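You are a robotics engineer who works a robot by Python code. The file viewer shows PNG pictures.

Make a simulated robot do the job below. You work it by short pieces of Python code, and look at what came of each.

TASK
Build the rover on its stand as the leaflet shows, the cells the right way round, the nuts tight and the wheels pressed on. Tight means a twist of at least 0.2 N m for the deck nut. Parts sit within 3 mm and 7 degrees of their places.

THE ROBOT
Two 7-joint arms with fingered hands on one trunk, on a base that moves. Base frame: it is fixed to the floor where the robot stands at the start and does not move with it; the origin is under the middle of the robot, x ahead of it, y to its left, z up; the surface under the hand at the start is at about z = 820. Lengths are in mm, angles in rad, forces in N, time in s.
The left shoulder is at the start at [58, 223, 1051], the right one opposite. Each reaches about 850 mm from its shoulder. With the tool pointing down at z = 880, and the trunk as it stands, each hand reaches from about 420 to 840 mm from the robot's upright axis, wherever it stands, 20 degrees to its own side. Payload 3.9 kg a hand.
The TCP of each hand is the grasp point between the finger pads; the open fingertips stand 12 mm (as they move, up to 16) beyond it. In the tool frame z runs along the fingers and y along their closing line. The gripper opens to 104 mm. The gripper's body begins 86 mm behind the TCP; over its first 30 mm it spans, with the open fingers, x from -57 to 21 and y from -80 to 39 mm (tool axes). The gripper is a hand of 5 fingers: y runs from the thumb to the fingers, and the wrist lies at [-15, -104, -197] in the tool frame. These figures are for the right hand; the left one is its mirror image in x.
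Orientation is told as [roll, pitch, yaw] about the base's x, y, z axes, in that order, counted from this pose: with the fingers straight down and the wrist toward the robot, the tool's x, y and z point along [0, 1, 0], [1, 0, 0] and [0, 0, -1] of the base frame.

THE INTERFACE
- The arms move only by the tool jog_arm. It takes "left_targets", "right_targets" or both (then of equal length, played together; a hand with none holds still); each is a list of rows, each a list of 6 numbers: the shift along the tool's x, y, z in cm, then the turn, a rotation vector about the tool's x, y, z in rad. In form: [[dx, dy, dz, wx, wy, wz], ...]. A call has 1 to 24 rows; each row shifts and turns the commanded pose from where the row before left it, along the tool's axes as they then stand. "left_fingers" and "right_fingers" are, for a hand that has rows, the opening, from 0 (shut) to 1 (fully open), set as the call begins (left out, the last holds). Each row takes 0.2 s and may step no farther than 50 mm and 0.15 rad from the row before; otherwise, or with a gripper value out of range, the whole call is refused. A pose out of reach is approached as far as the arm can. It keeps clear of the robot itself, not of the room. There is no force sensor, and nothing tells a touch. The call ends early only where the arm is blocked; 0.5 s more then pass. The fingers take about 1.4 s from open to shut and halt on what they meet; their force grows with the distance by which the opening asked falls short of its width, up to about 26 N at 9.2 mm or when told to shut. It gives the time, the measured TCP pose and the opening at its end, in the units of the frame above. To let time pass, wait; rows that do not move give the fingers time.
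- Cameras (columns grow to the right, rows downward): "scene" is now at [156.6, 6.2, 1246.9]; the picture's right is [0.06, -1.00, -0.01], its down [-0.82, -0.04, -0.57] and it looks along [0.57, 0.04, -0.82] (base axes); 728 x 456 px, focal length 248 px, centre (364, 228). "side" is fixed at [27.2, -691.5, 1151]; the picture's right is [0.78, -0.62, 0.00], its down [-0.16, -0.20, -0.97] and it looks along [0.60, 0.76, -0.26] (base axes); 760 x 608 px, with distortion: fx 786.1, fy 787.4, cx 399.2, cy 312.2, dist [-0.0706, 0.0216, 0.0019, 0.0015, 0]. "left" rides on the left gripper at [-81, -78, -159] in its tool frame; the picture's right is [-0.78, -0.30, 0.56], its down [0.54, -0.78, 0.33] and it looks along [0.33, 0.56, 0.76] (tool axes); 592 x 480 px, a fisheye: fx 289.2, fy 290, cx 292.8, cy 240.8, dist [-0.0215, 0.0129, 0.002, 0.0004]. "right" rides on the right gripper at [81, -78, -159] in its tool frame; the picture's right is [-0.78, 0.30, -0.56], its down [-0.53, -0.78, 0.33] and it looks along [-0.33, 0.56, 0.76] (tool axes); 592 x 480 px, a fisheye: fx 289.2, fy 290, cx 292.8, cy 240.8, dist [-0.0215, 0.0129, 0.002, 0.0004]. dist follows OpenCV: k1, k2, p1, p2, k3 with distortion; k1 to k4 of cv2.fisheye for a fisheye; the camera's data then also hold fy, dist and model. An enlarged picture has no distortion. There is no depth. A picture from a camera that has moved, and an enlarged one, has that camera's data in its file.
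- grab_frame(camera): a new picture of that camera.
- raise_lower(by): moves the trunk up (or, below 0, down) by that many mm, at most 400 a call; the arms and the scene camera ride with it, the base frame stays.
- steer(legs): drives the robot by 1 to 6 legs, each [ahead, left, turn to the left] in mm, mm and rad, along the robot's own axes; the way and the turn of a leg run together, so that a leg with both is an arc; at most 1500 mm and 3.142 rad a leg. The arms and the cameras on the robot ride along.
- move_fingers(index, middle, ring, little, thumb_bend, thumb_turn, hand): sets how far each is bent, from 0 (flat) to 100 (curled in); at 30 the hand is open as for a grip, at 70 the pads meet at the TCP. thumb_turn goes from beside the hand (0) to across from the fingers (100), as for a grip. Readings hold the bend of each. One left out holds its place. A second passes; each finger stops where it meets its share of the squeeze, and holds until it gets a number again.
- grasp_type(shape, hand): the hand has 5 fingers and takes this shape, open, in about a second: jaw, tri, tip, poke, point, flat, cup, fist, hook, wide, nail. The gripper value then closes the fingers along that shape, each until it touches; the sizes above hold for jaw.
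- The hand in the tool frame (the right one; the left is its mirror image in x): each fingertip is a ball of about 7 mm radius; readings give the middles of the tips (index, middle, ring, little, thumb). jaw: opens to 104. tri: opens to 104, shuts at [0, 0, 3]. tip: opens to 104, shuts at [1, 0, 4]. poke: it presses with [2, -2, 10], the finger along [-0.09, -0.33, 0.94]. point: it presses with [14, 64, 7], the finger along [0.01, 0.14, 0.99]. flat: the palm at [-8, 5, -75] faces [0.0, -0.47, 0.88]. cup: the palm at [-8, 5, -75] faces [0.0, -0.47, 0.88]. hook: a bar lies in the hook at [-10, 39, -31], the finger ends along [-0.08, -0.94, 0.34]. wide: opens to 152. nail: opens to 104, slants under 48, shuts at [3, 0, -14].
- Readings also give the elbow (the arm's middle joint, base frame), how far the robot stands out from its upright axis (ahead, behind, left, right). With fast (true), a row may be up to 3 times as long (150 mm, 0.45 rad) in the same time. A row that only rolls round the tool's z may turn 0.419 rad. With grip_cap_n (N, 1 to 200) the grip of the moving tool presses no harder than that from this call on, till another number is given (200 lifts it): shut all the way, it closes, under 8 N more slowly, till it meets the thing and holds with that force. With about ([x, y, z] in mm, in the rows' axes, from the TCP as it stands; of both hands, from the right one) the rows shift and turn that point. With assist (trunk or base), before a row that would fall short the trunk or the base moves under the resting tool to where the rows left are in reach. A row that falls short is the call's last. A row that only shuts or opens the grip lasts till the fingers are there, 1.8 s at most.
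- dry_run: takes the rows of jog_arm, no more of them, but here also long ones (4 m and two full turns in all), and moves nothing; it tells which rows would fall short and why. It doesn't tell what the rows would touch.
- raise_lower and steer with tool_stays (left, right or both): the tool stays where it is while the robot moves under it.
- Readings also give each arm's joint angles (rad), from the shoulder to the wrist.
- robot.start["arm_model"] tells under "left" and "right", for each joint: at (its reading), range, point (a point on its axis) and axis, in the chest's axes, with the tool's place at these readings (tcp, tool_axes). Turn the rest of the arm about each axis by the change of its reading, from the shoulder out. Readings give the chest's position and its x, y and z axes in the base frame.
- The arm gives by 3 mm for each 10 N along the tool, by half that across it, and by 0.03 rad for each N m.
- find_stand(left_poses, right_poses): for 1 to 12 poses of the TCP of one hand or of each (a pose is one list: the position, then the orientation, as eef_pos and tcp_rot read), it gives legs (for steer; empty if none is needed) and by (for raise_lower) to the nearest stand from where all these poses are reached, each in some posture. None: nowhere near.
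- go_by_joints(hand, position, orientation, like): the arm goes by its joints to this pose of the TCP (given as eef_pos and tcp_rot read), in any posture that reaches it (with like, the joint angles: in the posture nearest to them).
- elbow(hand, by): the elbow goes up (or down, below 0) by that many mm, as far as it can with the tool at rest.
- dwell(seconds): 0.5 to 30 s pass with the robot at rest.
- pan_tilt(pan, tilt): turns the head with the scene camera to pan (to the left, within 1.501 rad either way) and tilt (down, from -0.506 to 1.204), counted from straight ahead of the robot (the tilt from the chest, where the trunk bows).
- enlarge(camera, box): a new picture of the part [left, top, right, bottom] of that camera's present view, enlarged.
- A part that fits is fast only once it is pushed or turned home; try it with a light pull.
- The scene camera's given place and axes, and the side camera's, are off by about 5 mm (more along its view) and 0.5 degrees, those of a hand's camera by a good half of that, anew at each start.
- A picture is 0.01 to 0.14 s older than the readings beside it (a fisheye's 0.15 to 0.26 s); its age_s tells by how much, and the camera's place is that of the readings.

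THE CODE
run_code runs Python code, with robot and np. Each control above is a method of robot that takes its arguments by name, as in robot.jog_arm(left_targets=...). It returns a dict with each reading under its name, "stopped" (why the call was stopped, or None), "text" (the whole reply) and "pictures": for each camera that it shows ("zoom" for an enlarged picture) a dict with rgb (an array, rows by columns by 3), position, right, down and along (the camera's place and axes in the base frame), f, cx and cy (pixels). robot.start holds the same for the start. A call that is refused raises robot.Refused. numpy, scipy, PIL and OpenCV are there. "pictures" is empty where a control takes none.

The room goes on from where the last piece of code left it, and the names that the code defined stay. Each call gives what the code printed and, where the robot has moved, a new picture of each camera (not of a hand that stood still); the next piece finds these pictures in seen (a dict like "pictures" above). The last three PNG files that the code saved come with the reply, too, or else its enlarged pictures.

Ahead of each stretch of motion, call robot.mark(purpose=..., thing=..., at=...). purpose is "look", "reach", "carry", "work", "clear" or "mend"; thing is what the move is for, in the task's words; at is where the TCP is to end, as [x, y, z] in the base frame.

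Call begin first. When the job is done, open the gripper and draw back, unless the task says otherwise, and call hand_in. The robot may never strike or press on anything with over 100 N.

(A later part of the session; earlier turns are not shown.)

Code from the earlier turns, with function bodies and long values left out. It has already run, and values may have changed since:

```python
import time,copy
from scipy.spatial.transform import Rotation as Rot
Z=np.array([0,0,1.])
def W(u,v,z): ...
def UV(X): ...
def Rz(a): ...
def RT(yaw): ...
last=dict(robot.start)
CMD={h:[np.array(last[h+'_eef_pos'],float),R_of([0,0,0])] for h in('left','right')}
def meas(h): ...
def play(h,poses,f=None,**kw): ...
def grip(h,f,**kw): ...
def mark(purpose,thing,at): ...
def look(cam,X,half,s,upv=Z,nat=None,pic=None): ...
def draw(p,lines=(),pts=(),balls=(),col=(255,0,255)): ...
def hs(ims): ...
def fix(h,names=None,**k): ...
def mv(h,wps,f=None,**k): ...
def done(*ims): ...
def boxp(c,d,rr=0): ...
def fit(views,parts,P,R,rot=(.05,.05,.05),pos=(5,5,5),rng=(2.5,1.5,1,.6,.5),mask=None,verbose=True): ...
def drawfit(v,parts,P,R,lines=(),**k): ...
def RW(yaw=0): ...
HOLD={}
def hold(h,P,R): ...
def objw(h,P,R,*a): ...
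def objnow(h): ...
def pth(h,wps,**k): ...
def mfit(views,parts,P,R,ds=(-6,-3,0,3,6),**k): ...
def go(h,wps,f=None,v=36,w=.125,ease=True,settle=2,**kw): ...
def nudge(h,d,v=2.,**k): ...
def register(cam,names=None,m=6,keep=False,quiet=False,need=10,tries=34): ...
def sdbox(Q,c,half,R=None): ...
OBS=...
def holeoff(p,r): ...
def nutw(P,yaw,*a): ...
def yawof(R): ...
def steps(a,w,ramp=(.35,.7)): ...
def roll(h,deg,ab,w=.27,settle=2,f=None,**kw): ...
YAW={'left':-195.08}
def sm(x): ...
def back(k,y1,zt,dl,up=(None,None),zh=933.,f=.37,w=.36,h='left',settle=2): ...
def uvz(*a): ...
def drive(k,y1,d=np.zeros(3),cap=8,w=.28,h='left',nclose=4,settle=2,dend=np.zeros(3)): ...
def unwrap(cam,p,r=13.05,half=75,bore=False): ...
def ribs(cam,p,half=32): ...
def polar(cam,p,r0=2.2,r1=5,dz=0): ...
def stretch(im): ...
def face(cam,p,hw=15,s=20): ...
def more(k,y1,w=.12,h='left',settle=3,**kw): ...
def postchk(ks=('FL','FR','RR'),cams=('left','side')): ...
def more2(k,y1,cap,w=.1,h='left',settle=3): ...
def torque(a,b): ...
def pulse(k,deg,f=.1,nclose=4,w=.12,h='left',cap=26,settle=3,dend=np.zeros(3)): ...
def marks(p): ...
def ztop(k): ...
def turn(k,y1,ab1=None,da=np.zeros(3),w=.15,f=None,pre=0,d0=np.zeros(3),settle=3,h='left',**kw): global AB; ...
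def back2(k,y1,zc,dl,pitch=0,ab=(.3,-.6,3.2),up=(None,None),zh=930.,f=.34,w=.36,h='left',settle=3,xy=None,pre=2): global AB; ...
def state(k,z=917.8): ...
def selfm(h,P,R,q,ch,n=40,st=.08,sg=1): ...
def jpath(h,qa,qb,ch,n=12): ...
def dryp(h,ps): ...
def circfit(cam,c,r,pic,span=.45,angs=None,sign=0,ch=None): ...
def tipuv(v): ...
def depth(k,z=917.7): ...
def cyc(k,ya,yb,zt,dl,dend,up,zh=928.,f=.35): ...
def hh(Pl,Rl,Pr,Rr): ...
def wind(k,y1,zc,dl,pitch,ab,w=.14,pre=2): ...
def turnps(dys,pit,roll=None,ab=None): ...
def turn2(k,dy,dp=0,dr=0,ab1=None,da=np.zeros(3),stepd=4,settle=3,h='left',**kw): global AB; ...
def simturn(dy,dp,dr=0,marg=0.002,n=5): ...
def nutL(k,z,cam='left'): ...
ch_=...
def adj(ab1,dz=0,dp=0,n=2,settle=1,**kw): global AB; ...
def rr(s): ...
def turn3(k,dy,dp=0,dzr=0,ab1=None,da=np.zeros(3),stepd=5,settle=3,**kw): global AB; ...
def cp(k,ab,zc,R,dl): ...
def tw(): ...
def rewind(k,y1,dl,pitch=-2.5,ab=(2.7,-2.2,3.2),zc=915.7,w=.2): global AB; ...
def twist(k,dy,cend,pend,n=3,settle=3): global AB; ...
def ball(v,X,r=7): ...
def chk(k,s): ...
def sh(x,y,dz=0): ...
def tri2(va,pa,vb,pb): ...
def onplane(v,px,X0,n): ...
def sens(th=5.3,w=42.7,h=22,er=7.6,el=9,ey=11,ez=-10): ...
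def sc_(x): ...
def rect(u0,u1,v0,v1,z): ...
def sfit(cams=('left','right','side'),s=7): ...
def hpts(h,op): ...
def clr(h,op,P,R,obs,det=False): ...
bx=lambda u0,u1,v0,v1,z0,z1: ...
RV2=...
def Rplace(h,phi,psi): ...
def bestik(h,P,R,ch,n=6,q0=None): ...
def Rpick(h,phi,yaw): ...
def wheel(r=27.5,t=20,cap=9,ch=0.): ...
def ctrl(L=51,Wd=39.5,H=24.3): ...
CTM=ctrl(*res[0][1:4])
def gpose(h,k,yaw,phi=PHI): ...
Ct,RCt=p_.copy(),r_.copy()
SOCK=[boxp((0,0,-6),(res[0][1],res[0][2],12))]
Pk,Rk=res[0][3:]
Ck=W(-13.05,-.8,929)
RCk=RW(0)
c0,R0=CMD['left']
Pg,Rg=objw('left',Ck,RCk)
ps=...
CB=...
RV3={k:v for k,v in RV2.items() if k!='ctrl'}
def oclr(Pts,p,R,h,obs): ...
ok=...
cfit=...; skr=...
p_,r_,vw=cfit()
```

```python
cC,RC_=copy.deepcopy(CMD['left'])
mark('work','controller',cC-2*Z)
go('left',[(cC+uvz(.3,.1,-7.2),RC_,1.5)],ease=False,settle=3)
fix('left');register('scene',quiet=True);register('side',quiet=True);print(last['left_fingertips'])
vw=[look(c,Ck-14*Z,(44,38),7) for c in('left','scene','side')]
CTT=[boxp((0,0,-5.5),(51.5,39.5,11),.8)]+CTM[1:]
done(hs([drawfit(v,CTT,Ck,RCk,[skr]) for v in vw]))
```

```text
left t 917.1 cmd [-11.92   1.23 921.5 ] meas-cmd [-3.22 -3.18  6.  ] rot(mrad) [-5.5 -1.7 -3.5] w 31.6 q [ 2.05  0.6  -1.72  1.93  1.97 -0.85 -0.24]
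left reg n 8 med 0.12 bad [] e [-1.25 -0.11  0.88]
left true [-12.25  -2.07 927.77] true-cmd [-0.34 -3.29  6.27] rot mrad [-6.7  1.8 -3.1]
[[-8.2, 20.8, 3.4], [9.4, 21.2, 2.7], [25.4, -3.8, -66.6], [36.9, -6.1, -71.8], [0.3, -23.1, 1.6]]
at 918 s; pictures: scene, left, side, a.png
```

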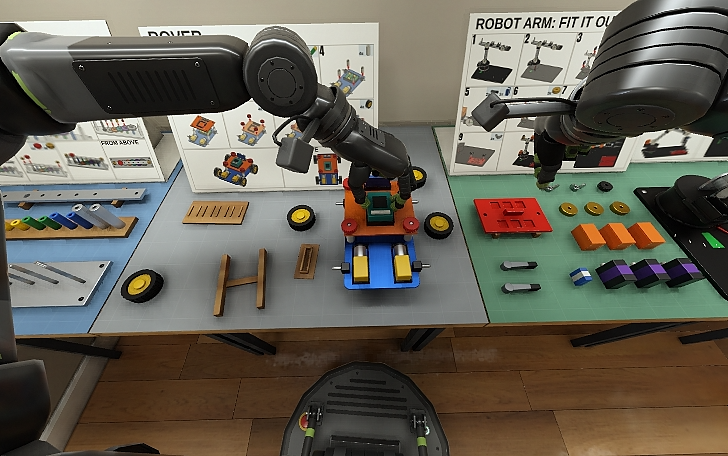

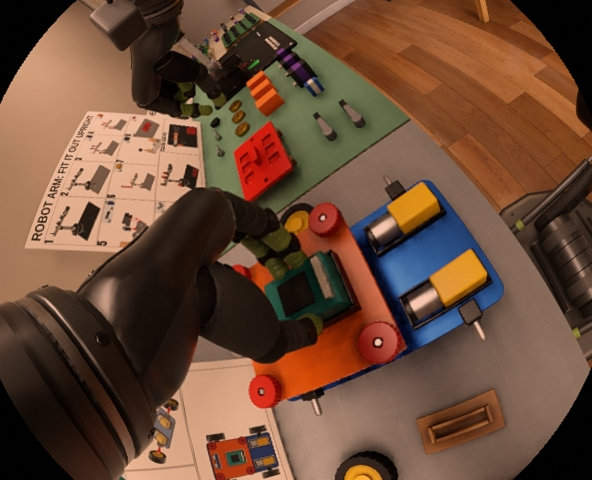

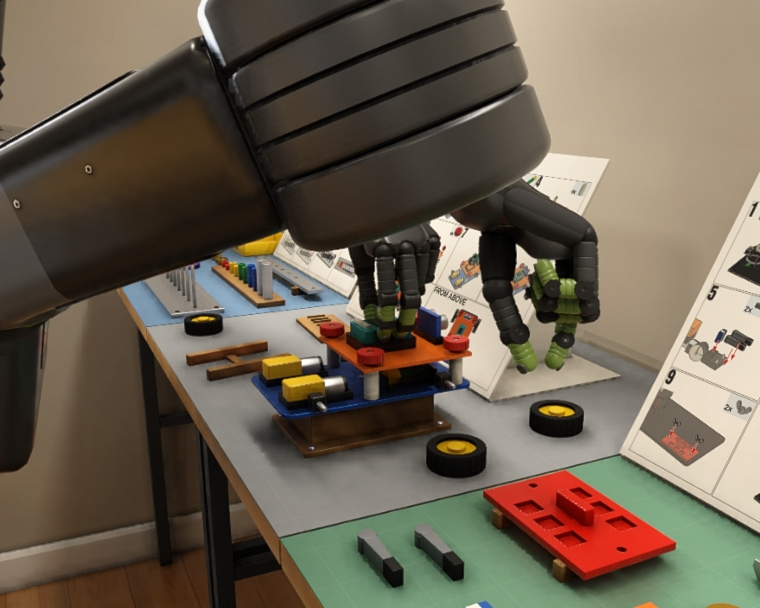

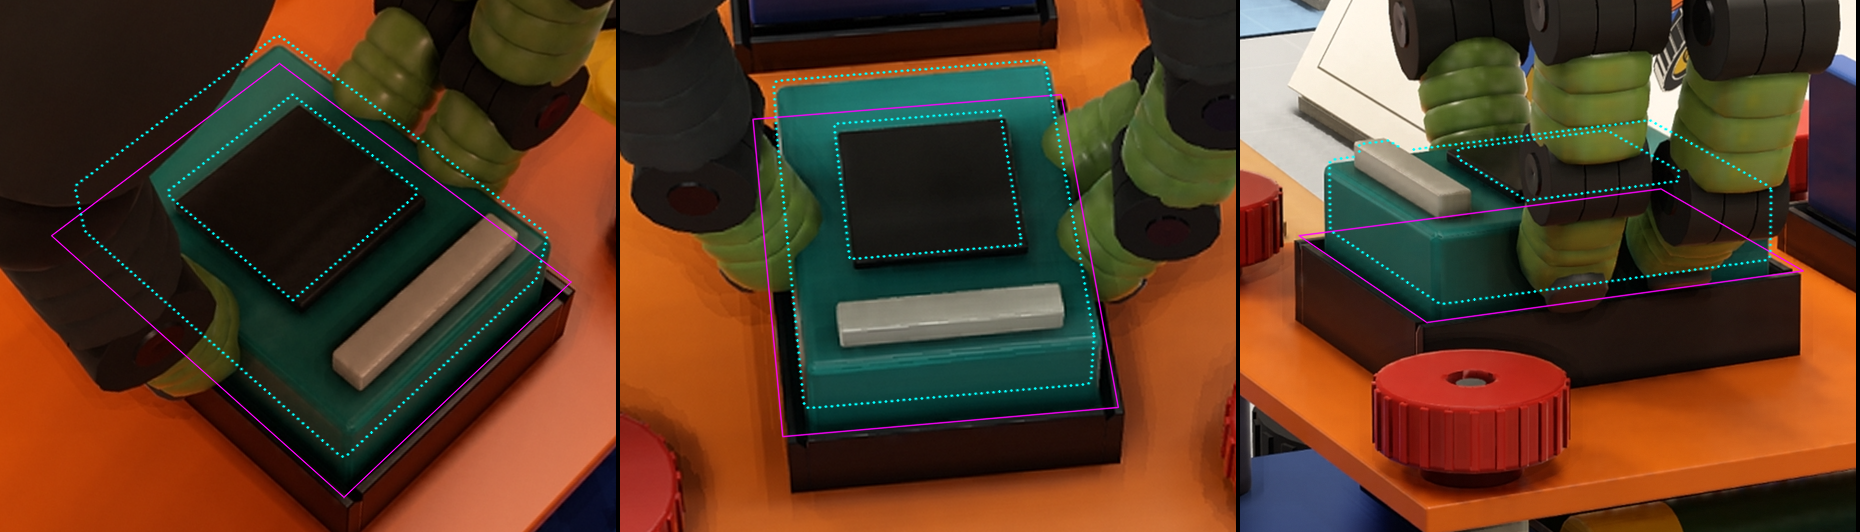

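```python
go('left',[(cC+uvz(0,.3,1.8),RC_,2)],ease=False,settle=3)
fix('left');register('scene',quiet=True);register('side',quiet=True);print(last['left_fingertips'])
vw=[look(c,Ck-14*Z,(44,38),7) for c in('left','scene','side')]
done(hs([drawfit(v,CTT,Ck,RCk,[skr]) for v in vw]),draw(look('side',W(-30,-30,885),(130,60),5),ch_))
```

```text
left t 919.7 cmd [-12.22   1.43 930.5 ] meas-cmd [-3.24 -2.83 -0.1 ] rot(mrad) [ 2.5  1.4 -6.5] w 28.9 q [ 2.06  0.6  -1.71  1.93  1.98 -0.87 -0.23]
left reg n 8 med 0.04 bad [] e [-1.29  0.24  2.58]
left true [-13.88  -1.41 931.25] true-cmd [-1.66 -2.84  0.75] rot mrad [ 1.6  2.5 -5.6]
[[-7.5, 21.3, 3.9], [9.3, 22.5, 4.0], [25.4, -3.8, -66.6], [36.6, -5.6, -71.5], [0.2, -22.2, 3.6]]
at 920 s; pictures: scene, left, side, a.png, b.png
```

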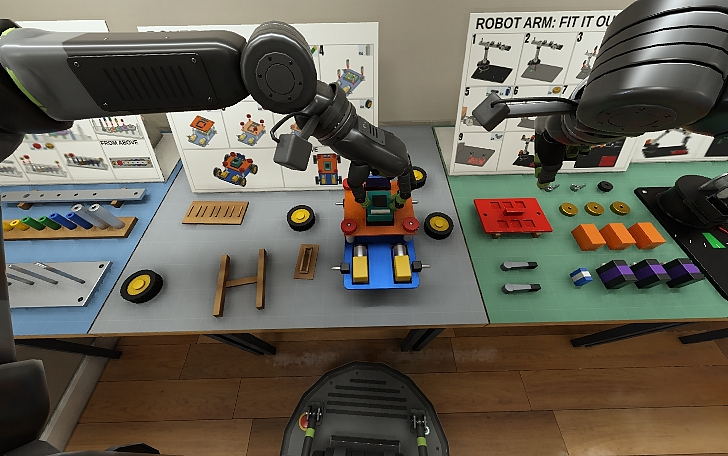

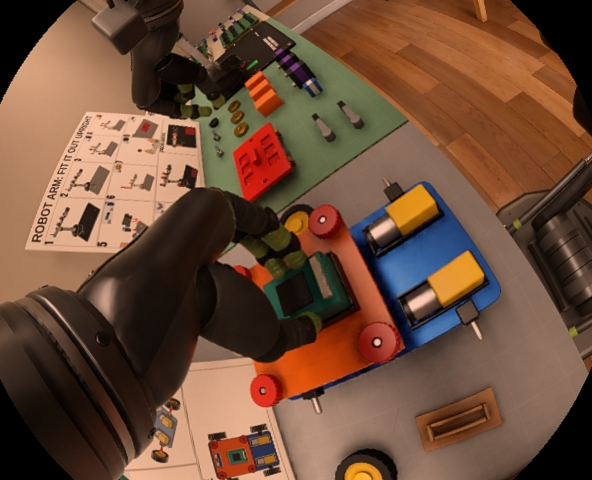

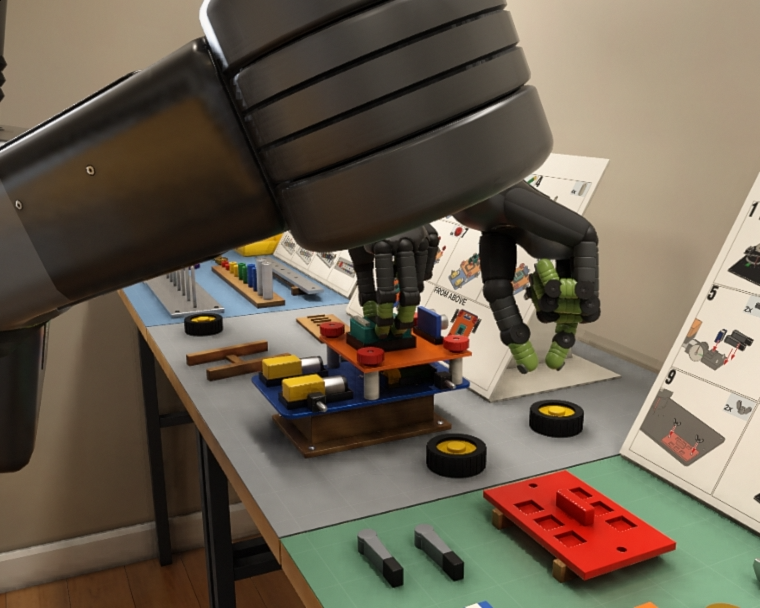

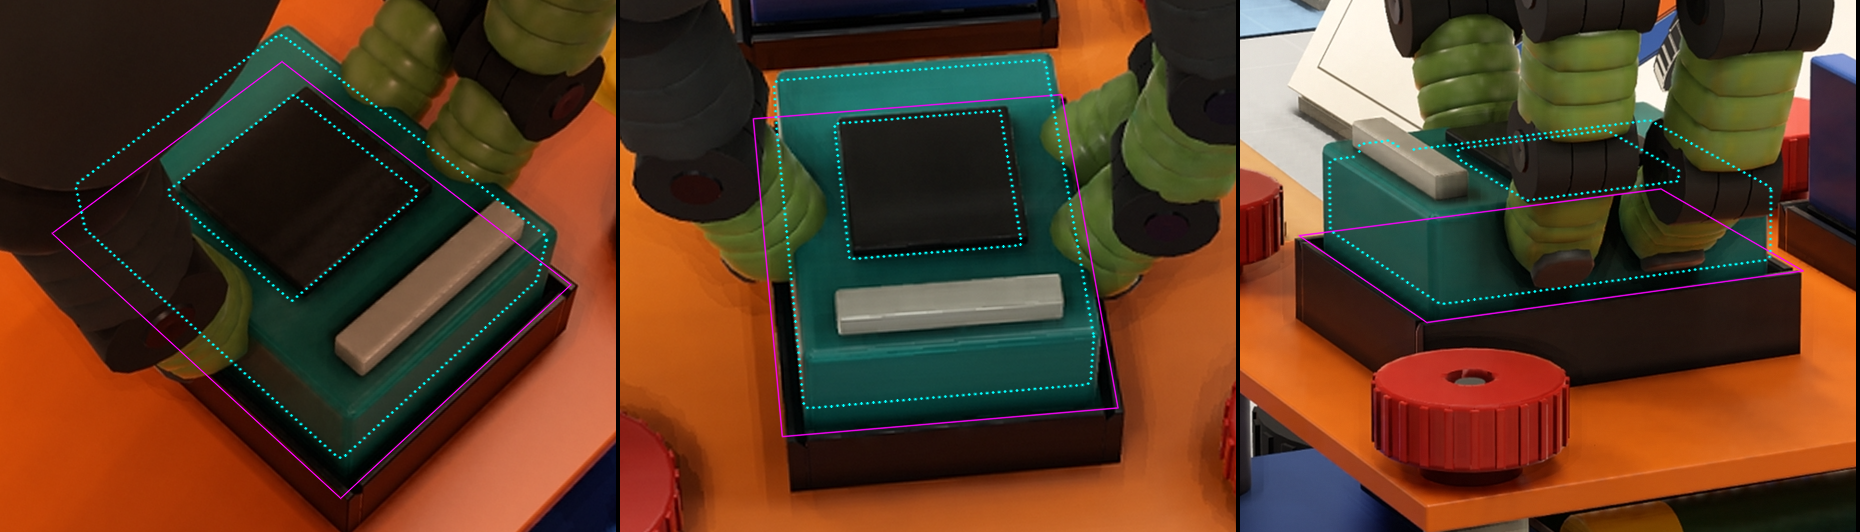

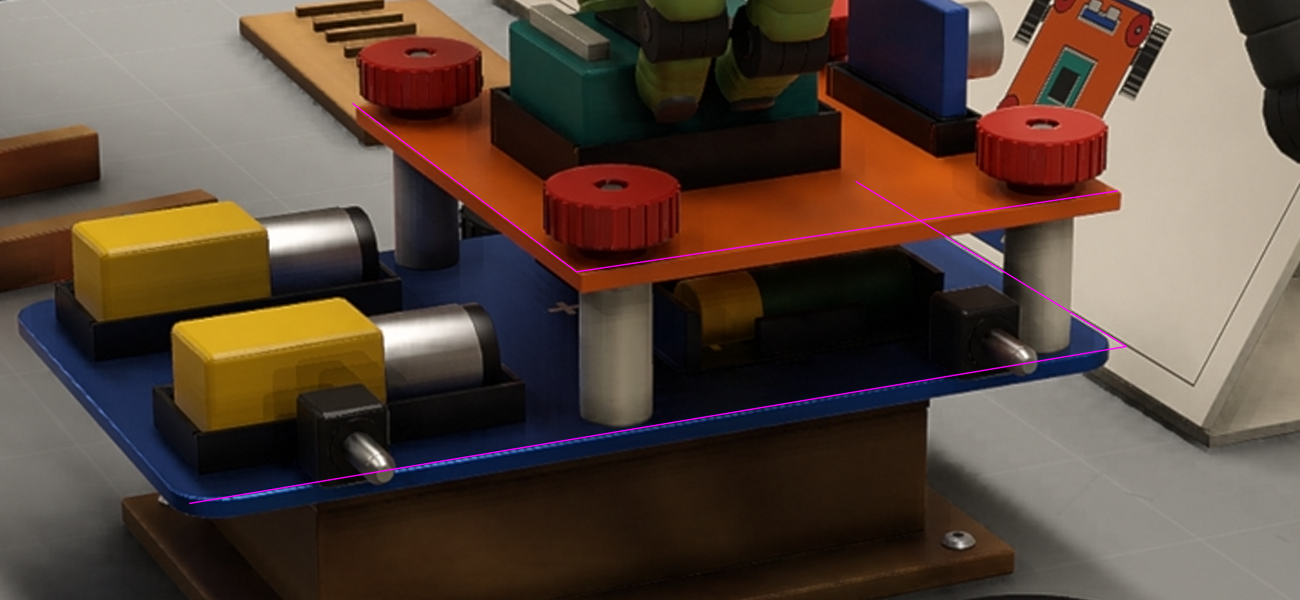

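```python
mark('mend','controller',cC+13*Z)
go('left',[(cC+uvz(0,.3,12.5),RC_,3)],grip_cap_n=9)
print(last['left_fingertips'])
p_,r_,vw=cfit()
Pk2,Rk2=fit([look(c,W(-14,0,912),(44,36),7) for c in('scene','side','left')],SOCK,Pk+uvz(-.7,-.3,0),Rk,rot=(.002,.002,.02),pos=(2,2,.3),rng=(1,.6))
done(hs([drawfit(v,CTM,p_,r_,[skr+Pk2-Pk]) for v in vw]))
```

```text
left t 921.4 cmd [-12.22   1.43 941.2 ] meas-cmd [-3.78 -1.72 -0.5 ] rot(mrad) [ 2.5  1.4 -6.5] w 28.4 q [ 2.07  0.6  -1.7   1.93  2.   -0.89 -0.23]
[[-7.5, 21.3, 3.9], [7.7, 22.4, 4.7], [25.4, -3.8, -66.6], [36.6, -5.6, -71.5], [0.2, -22.2, 3.6]]
left reg n 9 med 0.04 bad [] e [-1.76  0.49  1.63]
left true [-13.87  -0.35 941.3 ] true-cmd [-1.65 -1.78  0.09] rot mrad [ 1.3  2.  -4.9]
fit [-14.42  -0.1  941.93] drot deg [-0.03 -0.01 -0.01] inl [0.47, 0.58, 0.31]
[[-7.5, 21.3, 3.9], [7.7, 22.4, 4.7], [25.4, -3.8, -66.6], [36.6, -5.6, -71.5], [0.2, -22.2, 3.6]]
[-0.12  0.56 -0.87] foot [-14.65  -0.15 917.93] pred [-13.99  -0.42 918.58]
fit [-13.88  -1.48 916.97] drot deg [-0.01 -0.01  0.08] inl [0.62, 0.53, 0.46]
at 921 s; pictures: scene, left, side, a.png
```

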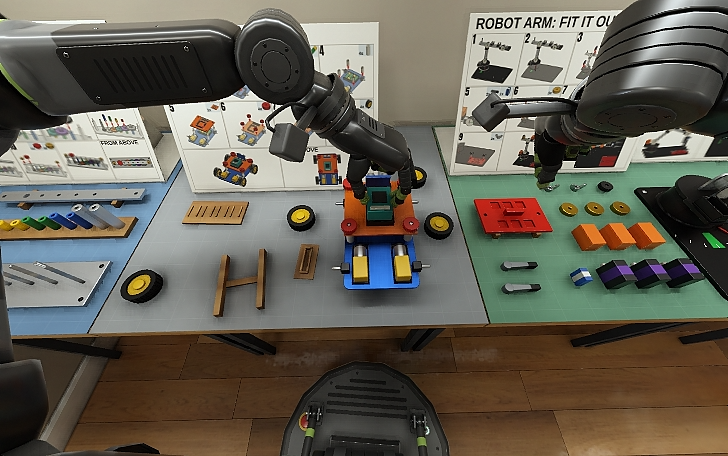

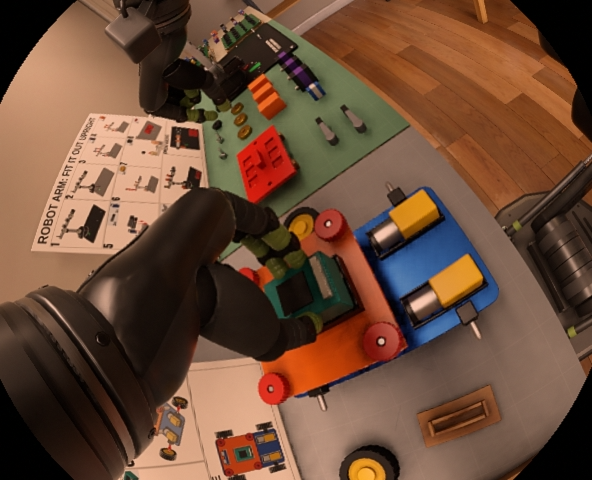

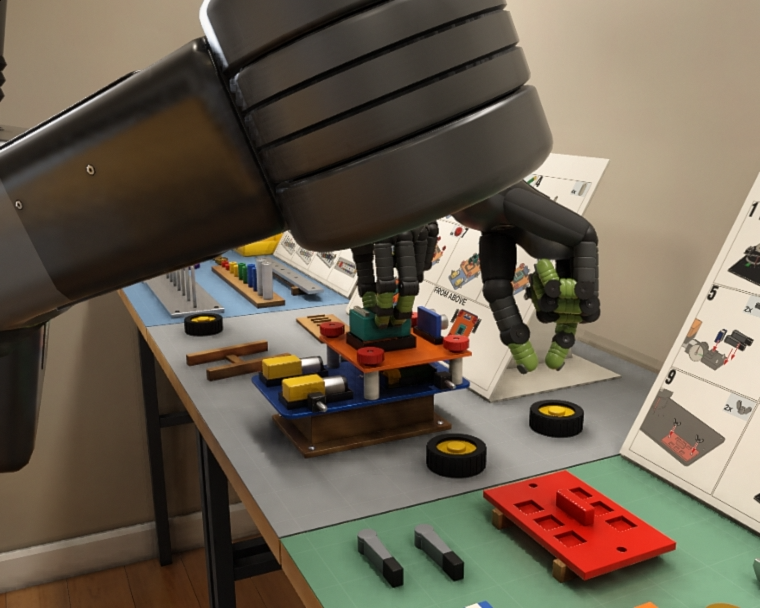

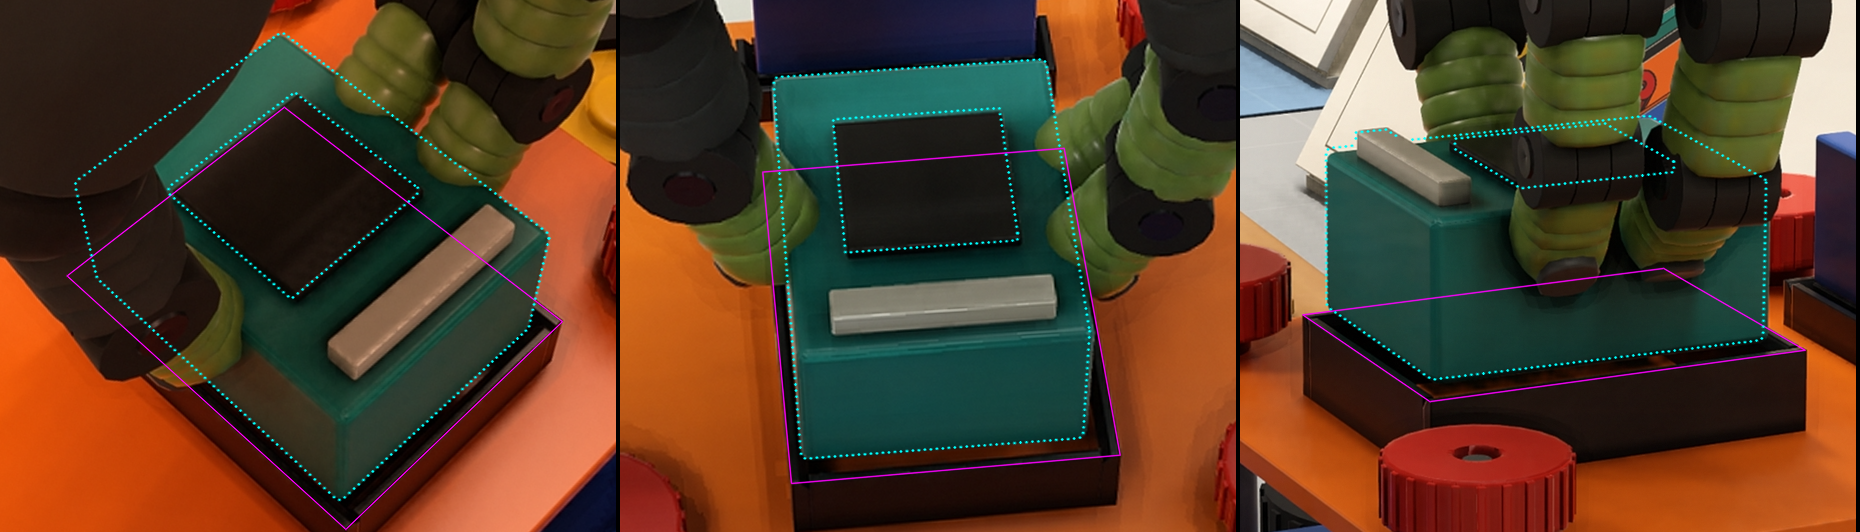

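```python
c2,R2=copy.deepcopy(CMD['left'])
go('left',[(c2+uvz(.4,-.6,-1.5),R2,2),(c2+uvz(.4,-.6,-13),R2,2.5)],settle=1)
cN=copy.deepcopy(CMD['left'])
grip('left',.48)
mark('work','controller',cN[0]+12*Z)
go('left',[(cN[0]+uvz(1.5,0,20),R2,8)],settle=0)
grip('left',.08,grip_cap_n=12)
fix('left');register('scene',quiet=True);register('side',quiet=True);print(last['left_fingertips'])
Ck=W(*UV(Pk2)[:2],928.9);skr=skr+Pk2-Pk
vw=[look(c,Ck-4*Z,(44,38),7) for c in('left','scene','side')]
done(hs([drawfit(v,CTT,Ck,RCk,[skr]) for v in vw]))
```

```text
left t 923.1 cmd [-11.82   0.83 928.2 ] meas-cmd [-3.95 -2.2  -0.4 ] rot(mrad) [ 0.5  1.4 -5.5] w 28.5 q [ 2.05  0.6  -1.71  1.93  1.97 -0.87 -0.23]
left t 924.6 cmd [-11.82   0.83 928.2 ] meas-cmd [-4.05 -2.22 -0.8 ] rot(mrad) [ 1.5  2.4 -6.5] w 49.2 q [ 2.05  0.6  -1.71  1.93  1.97 -0.87 -0.23]
left t 925.9 cmd [-10.32   0.83 948.2 ] meas-cmd [-3.11 -1.69 -0.7 ] rot(mrad) [ 1.5  2.4 -6.5] w 49.0 q [ 2.08  0.59 -1.69  1.91  2.02 -0.9  -0.24]
left t 927.6 cmd [-10.32   0.83 948.2 ] meas-cmd [-3.95 -1.57  0.8 ] rot(mrad) [ 1.5  2.4 -6.5] w 9.5 q [ 2.08  0.59 -1.69  1.91  2.02 -0.9  -0.24]
left reg n 9 med 0.05 bad [] e [-1.78  0.76  1.43]
left true [-11.3   -1.46 949.28] true-cmd [-0.99 -2.28  1.08] rot mrad [ 2.1  2.3 -5.6]
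[[-8.8, 10.1, 3.1], [8.8, 11.4, 3.8], [25.4, -7.3, -55.9], [35.8, -7.9, -62.1], [0.1, -10.4, 2.0]]
at 928 s; pictures: scene, left, side, a.png
```

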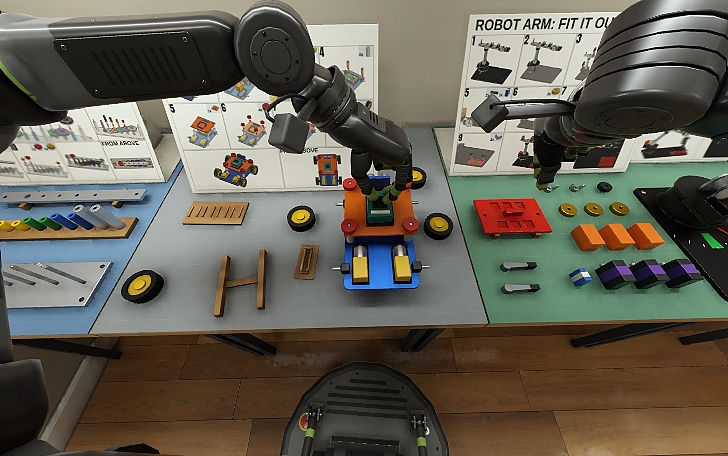

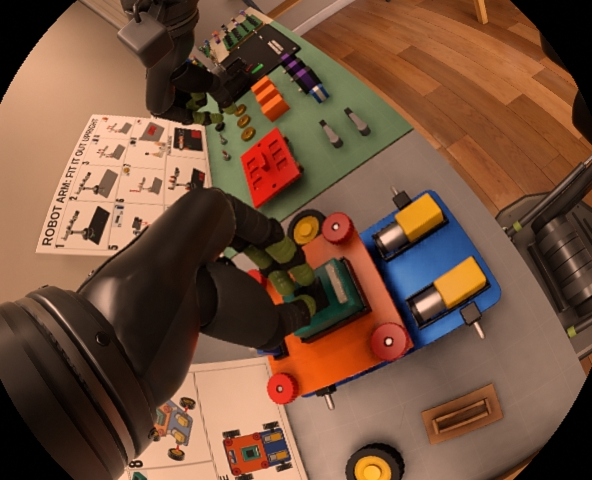

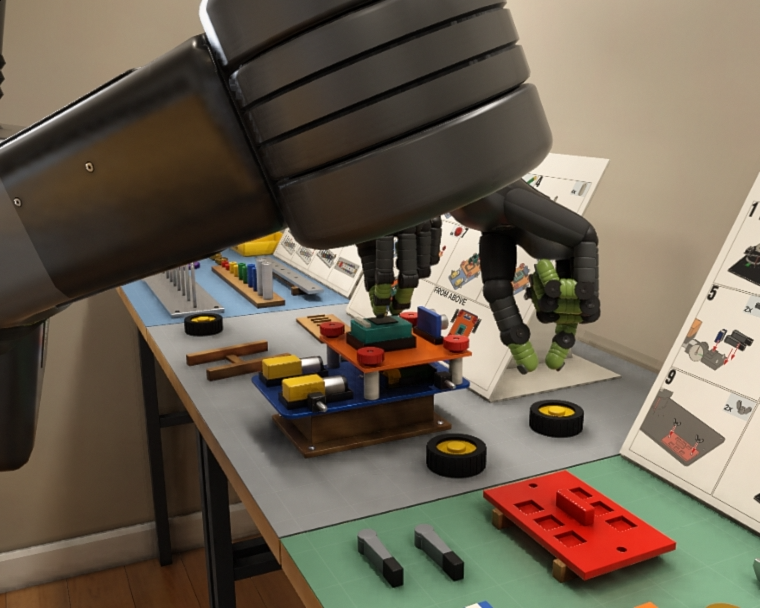

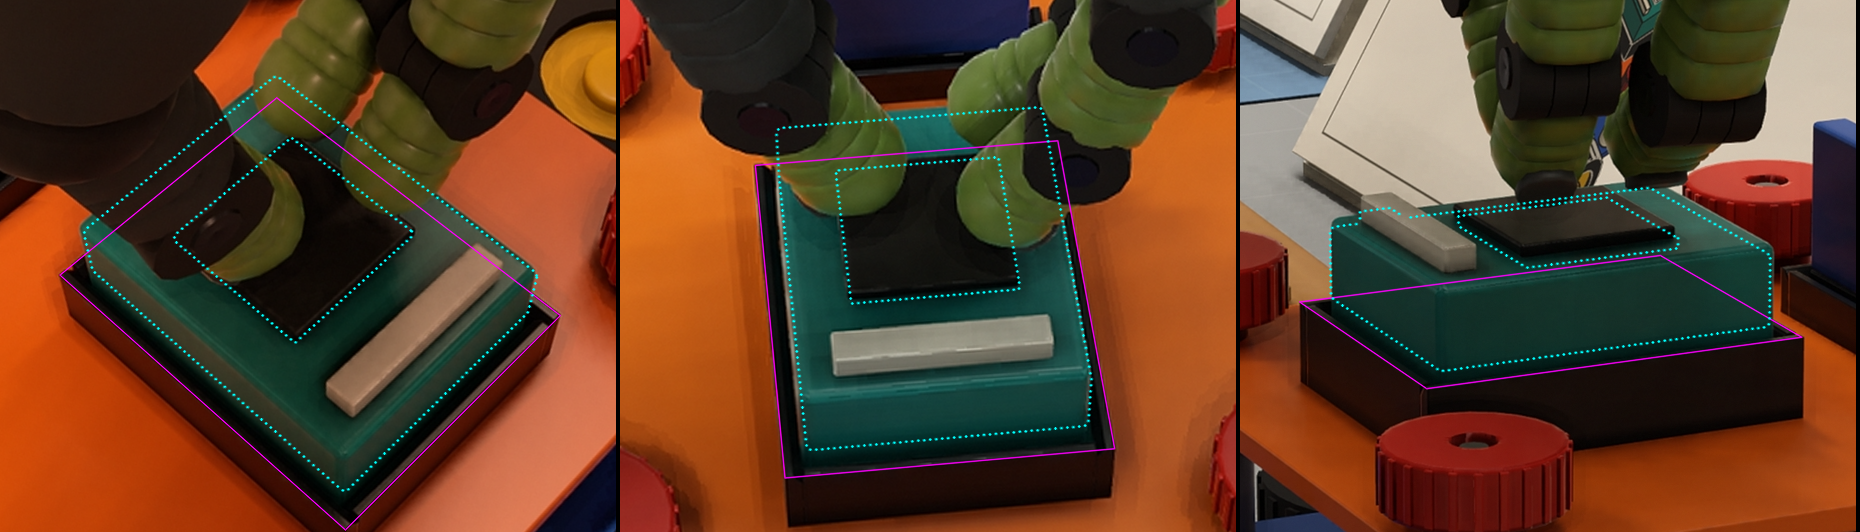

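```python
c3,R3=copy.deepcopy(CMD['left'])
go('left',[(c3+uvz(-1.5,0,-5),R3,3),(c3+uvz(-1.5,0,-16),R3,2)],settle=3)
fix('left');register('scene',quiet=True);register('side',quiet=True);print(last['left_fingertips'])
vw=[look(c,Ck-4*Z,(44,38),7) for c in('left','scene','side')]
done(hs([drawfit(v,CTT,Ck,RCk,[skr]) for v in vw]))
```

```text
left t 930.5 cmd [-11.82   0.83 932.2 ] meas-cmd [-3.58 -2.53  9.  ] rot(mrad) [-12.5   0.3  -5.5] w 7.4 q [ 2.06  0.6  -1.69  1.92  1.99 -0.88 -0.24]
left reg n 9 med 0.05 bad [] e [-2.11 -0.85  2.04]
left true [-13.22  -2.45 942.38] true-cmd [-1.4  -3.28 10.18] rot mrad [-12.1  -1.5  -4.1]
[[-9.3, 9.4, 4.1], [9.8, 11.3, 4.3], [25.3, -7.1, -55.0], [35.8, -7.9, -62.1], [0.2, -12.5, 2.7]]
at 931 s; pictures: scene, left, side, a.png
```

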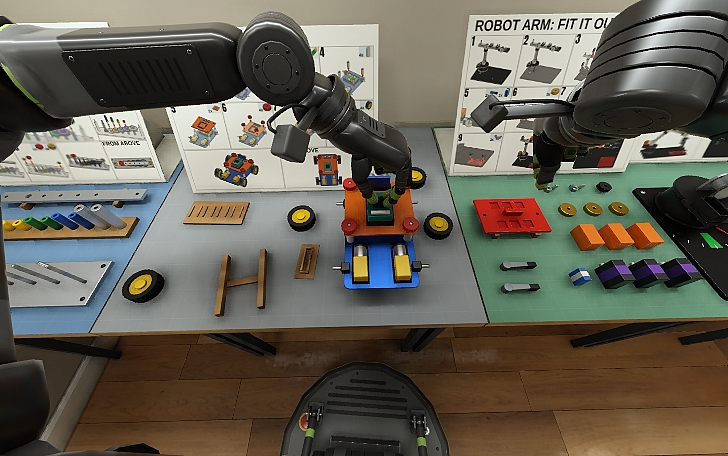

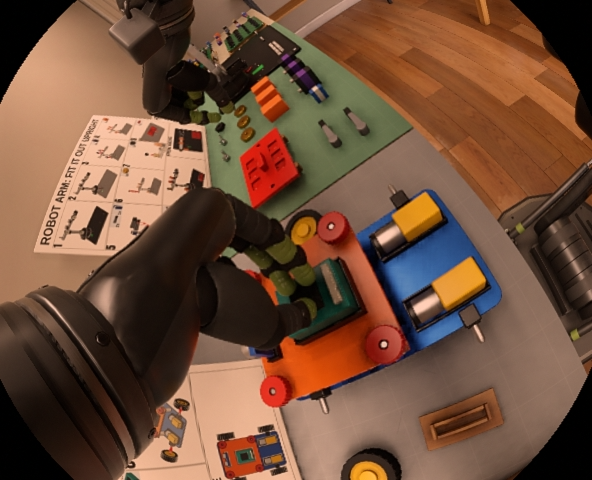

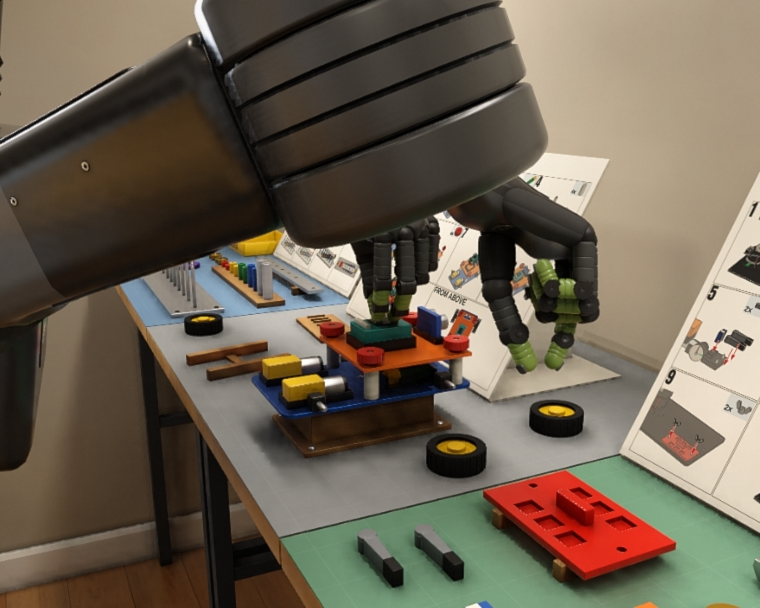

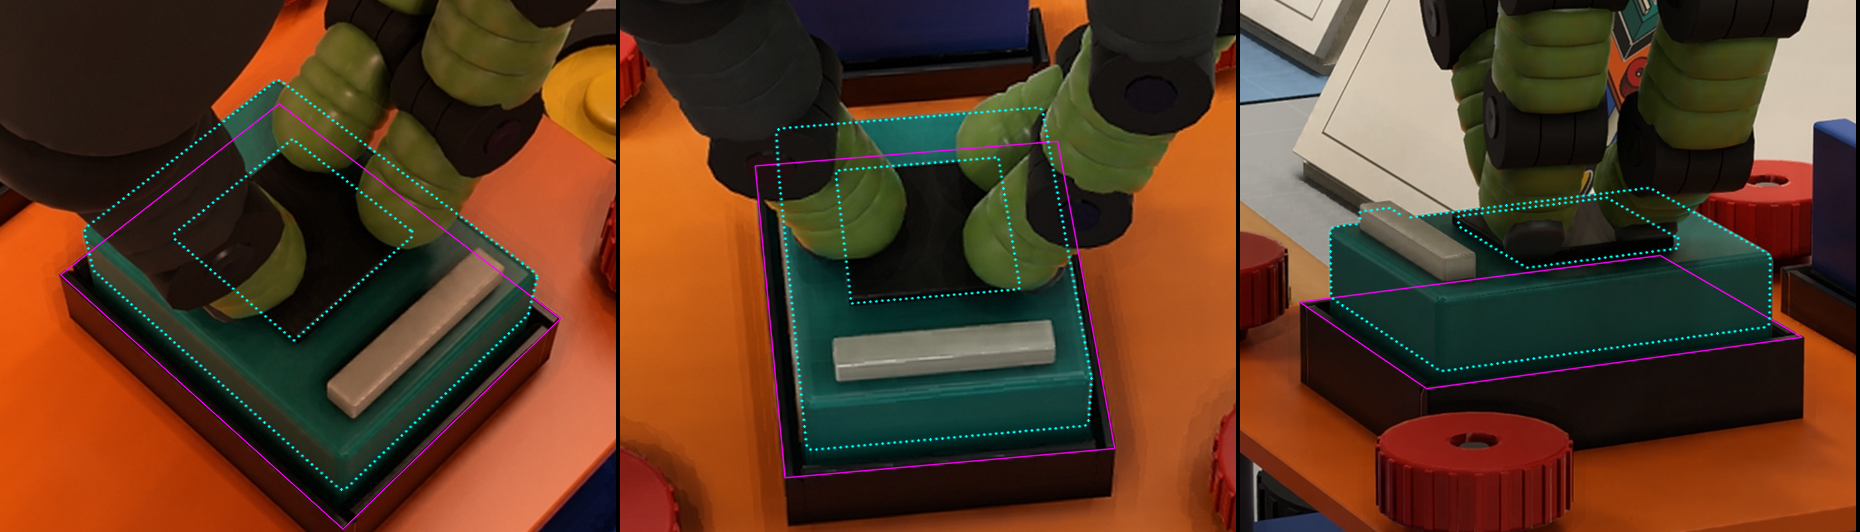

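```python
go('left',[(c3+uvz(-1.5,0,-2),R3,5)],settle=0)
grip('left',.48)
register('side',quiet=True);vfree=look('side',Ck-4*Z,(44,38),7)
go('left',[(cN[0]+uvz(-.2,.4,-.3),R2,5)],settle=1)
grip('left',0,grip_cap_n=10);print(last['left_fingertips'])
register('side',quiet=True);vgr=look('side',Ck-4*Z,(44,38),7)
c4,R4=copy.deepcopy(CMD['left'])
go('left',[(c4+4*Z,R4,1.5)],ease=False,settle=3)
fix('left');register('side',quiet=True);print(last['left_fingertips'])
vpl=look('side',Ck-4*Z,(44,38),7)
done(hs([drawfit(v,CTT,Ck,RCk,[skr]) for v in(vfree,vgr,vpl)]),draw(look('side',W(-30,-30,885),(130,60),5),ch_))
```

```text
left t 931.9 cmd [-11.82   0.83 946.2 ] meas-cmd [-4.13 -2.34 -0.5 ] rot(mrad) [ 3.5  0.4 -7.5] w 7.4 q [ 2.1   0.59 -1.71  1.92  2.03 -0.89 -0.24]
left t 933.1 cmd [-11.82   0.83 946.2 ] meas-cmd [-3.69 -2.45 -0.9 ] rot(mrad) [ 0.5  1.4 -5.5] w 47.5 q [ 2.1   0.59 -1.71  1.92  2.03 -0.89 -0.24]
left t 934.6 cmd [-12.02   1.23 927.9 ] meas-cmd [-2.98 -1.92 -1.  ] rot(mrad) [ 0.5  1.4 -5.5] w 47.5 q [ 2.08  0.59 -1.73  1.93  1.99 -0.86 -0.24]
left t 936.2 cmd [-12.02   1.23 927.9 ] meas-cmd [-2.9 -1.8 -0.9] rot(mrad) [ 0.5  1.4 -5.5] w 34.5 q [ 2.07  0.6  -1.73  1.94  1.99 -0.86 -0.24]
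[[-8.4, 25.0, 3.4], [7.8, 24.3, 4.3], [25.1, -7.5, -61.1], [35.9, -6.9, -66.9], [-0.6, -25.9, 2.8]]
left t 937.5 cmd [-12.02   1.23 931.9 ] meas-cmd [-3.49 -2.85 -2.6 ] rot(mrad) [ 0.5  1.4 -5.5] w 33.9 q [ 2.08  0.59 -1.72  1.94  1.99 -0.86 -0.23]
left reg n 9 med 0.07 bad [] e [-2.13  0.02  2.04]
left true [-13.65  -1.59 930.11] true-cmd [-1.63 -2.81 -1.8 ] rot mrad [ 2.2  3.  -6.4]
[[-8.4, 25.0, 3.4], [9.2, 25.2, 4.3], [24.9, -5.4, -64.3], [36.7, -4.6, -70.0], [-0.6, -25.9, 2.8]]
at 938 s; pictures: scene, left, side, a.png, b.png
```

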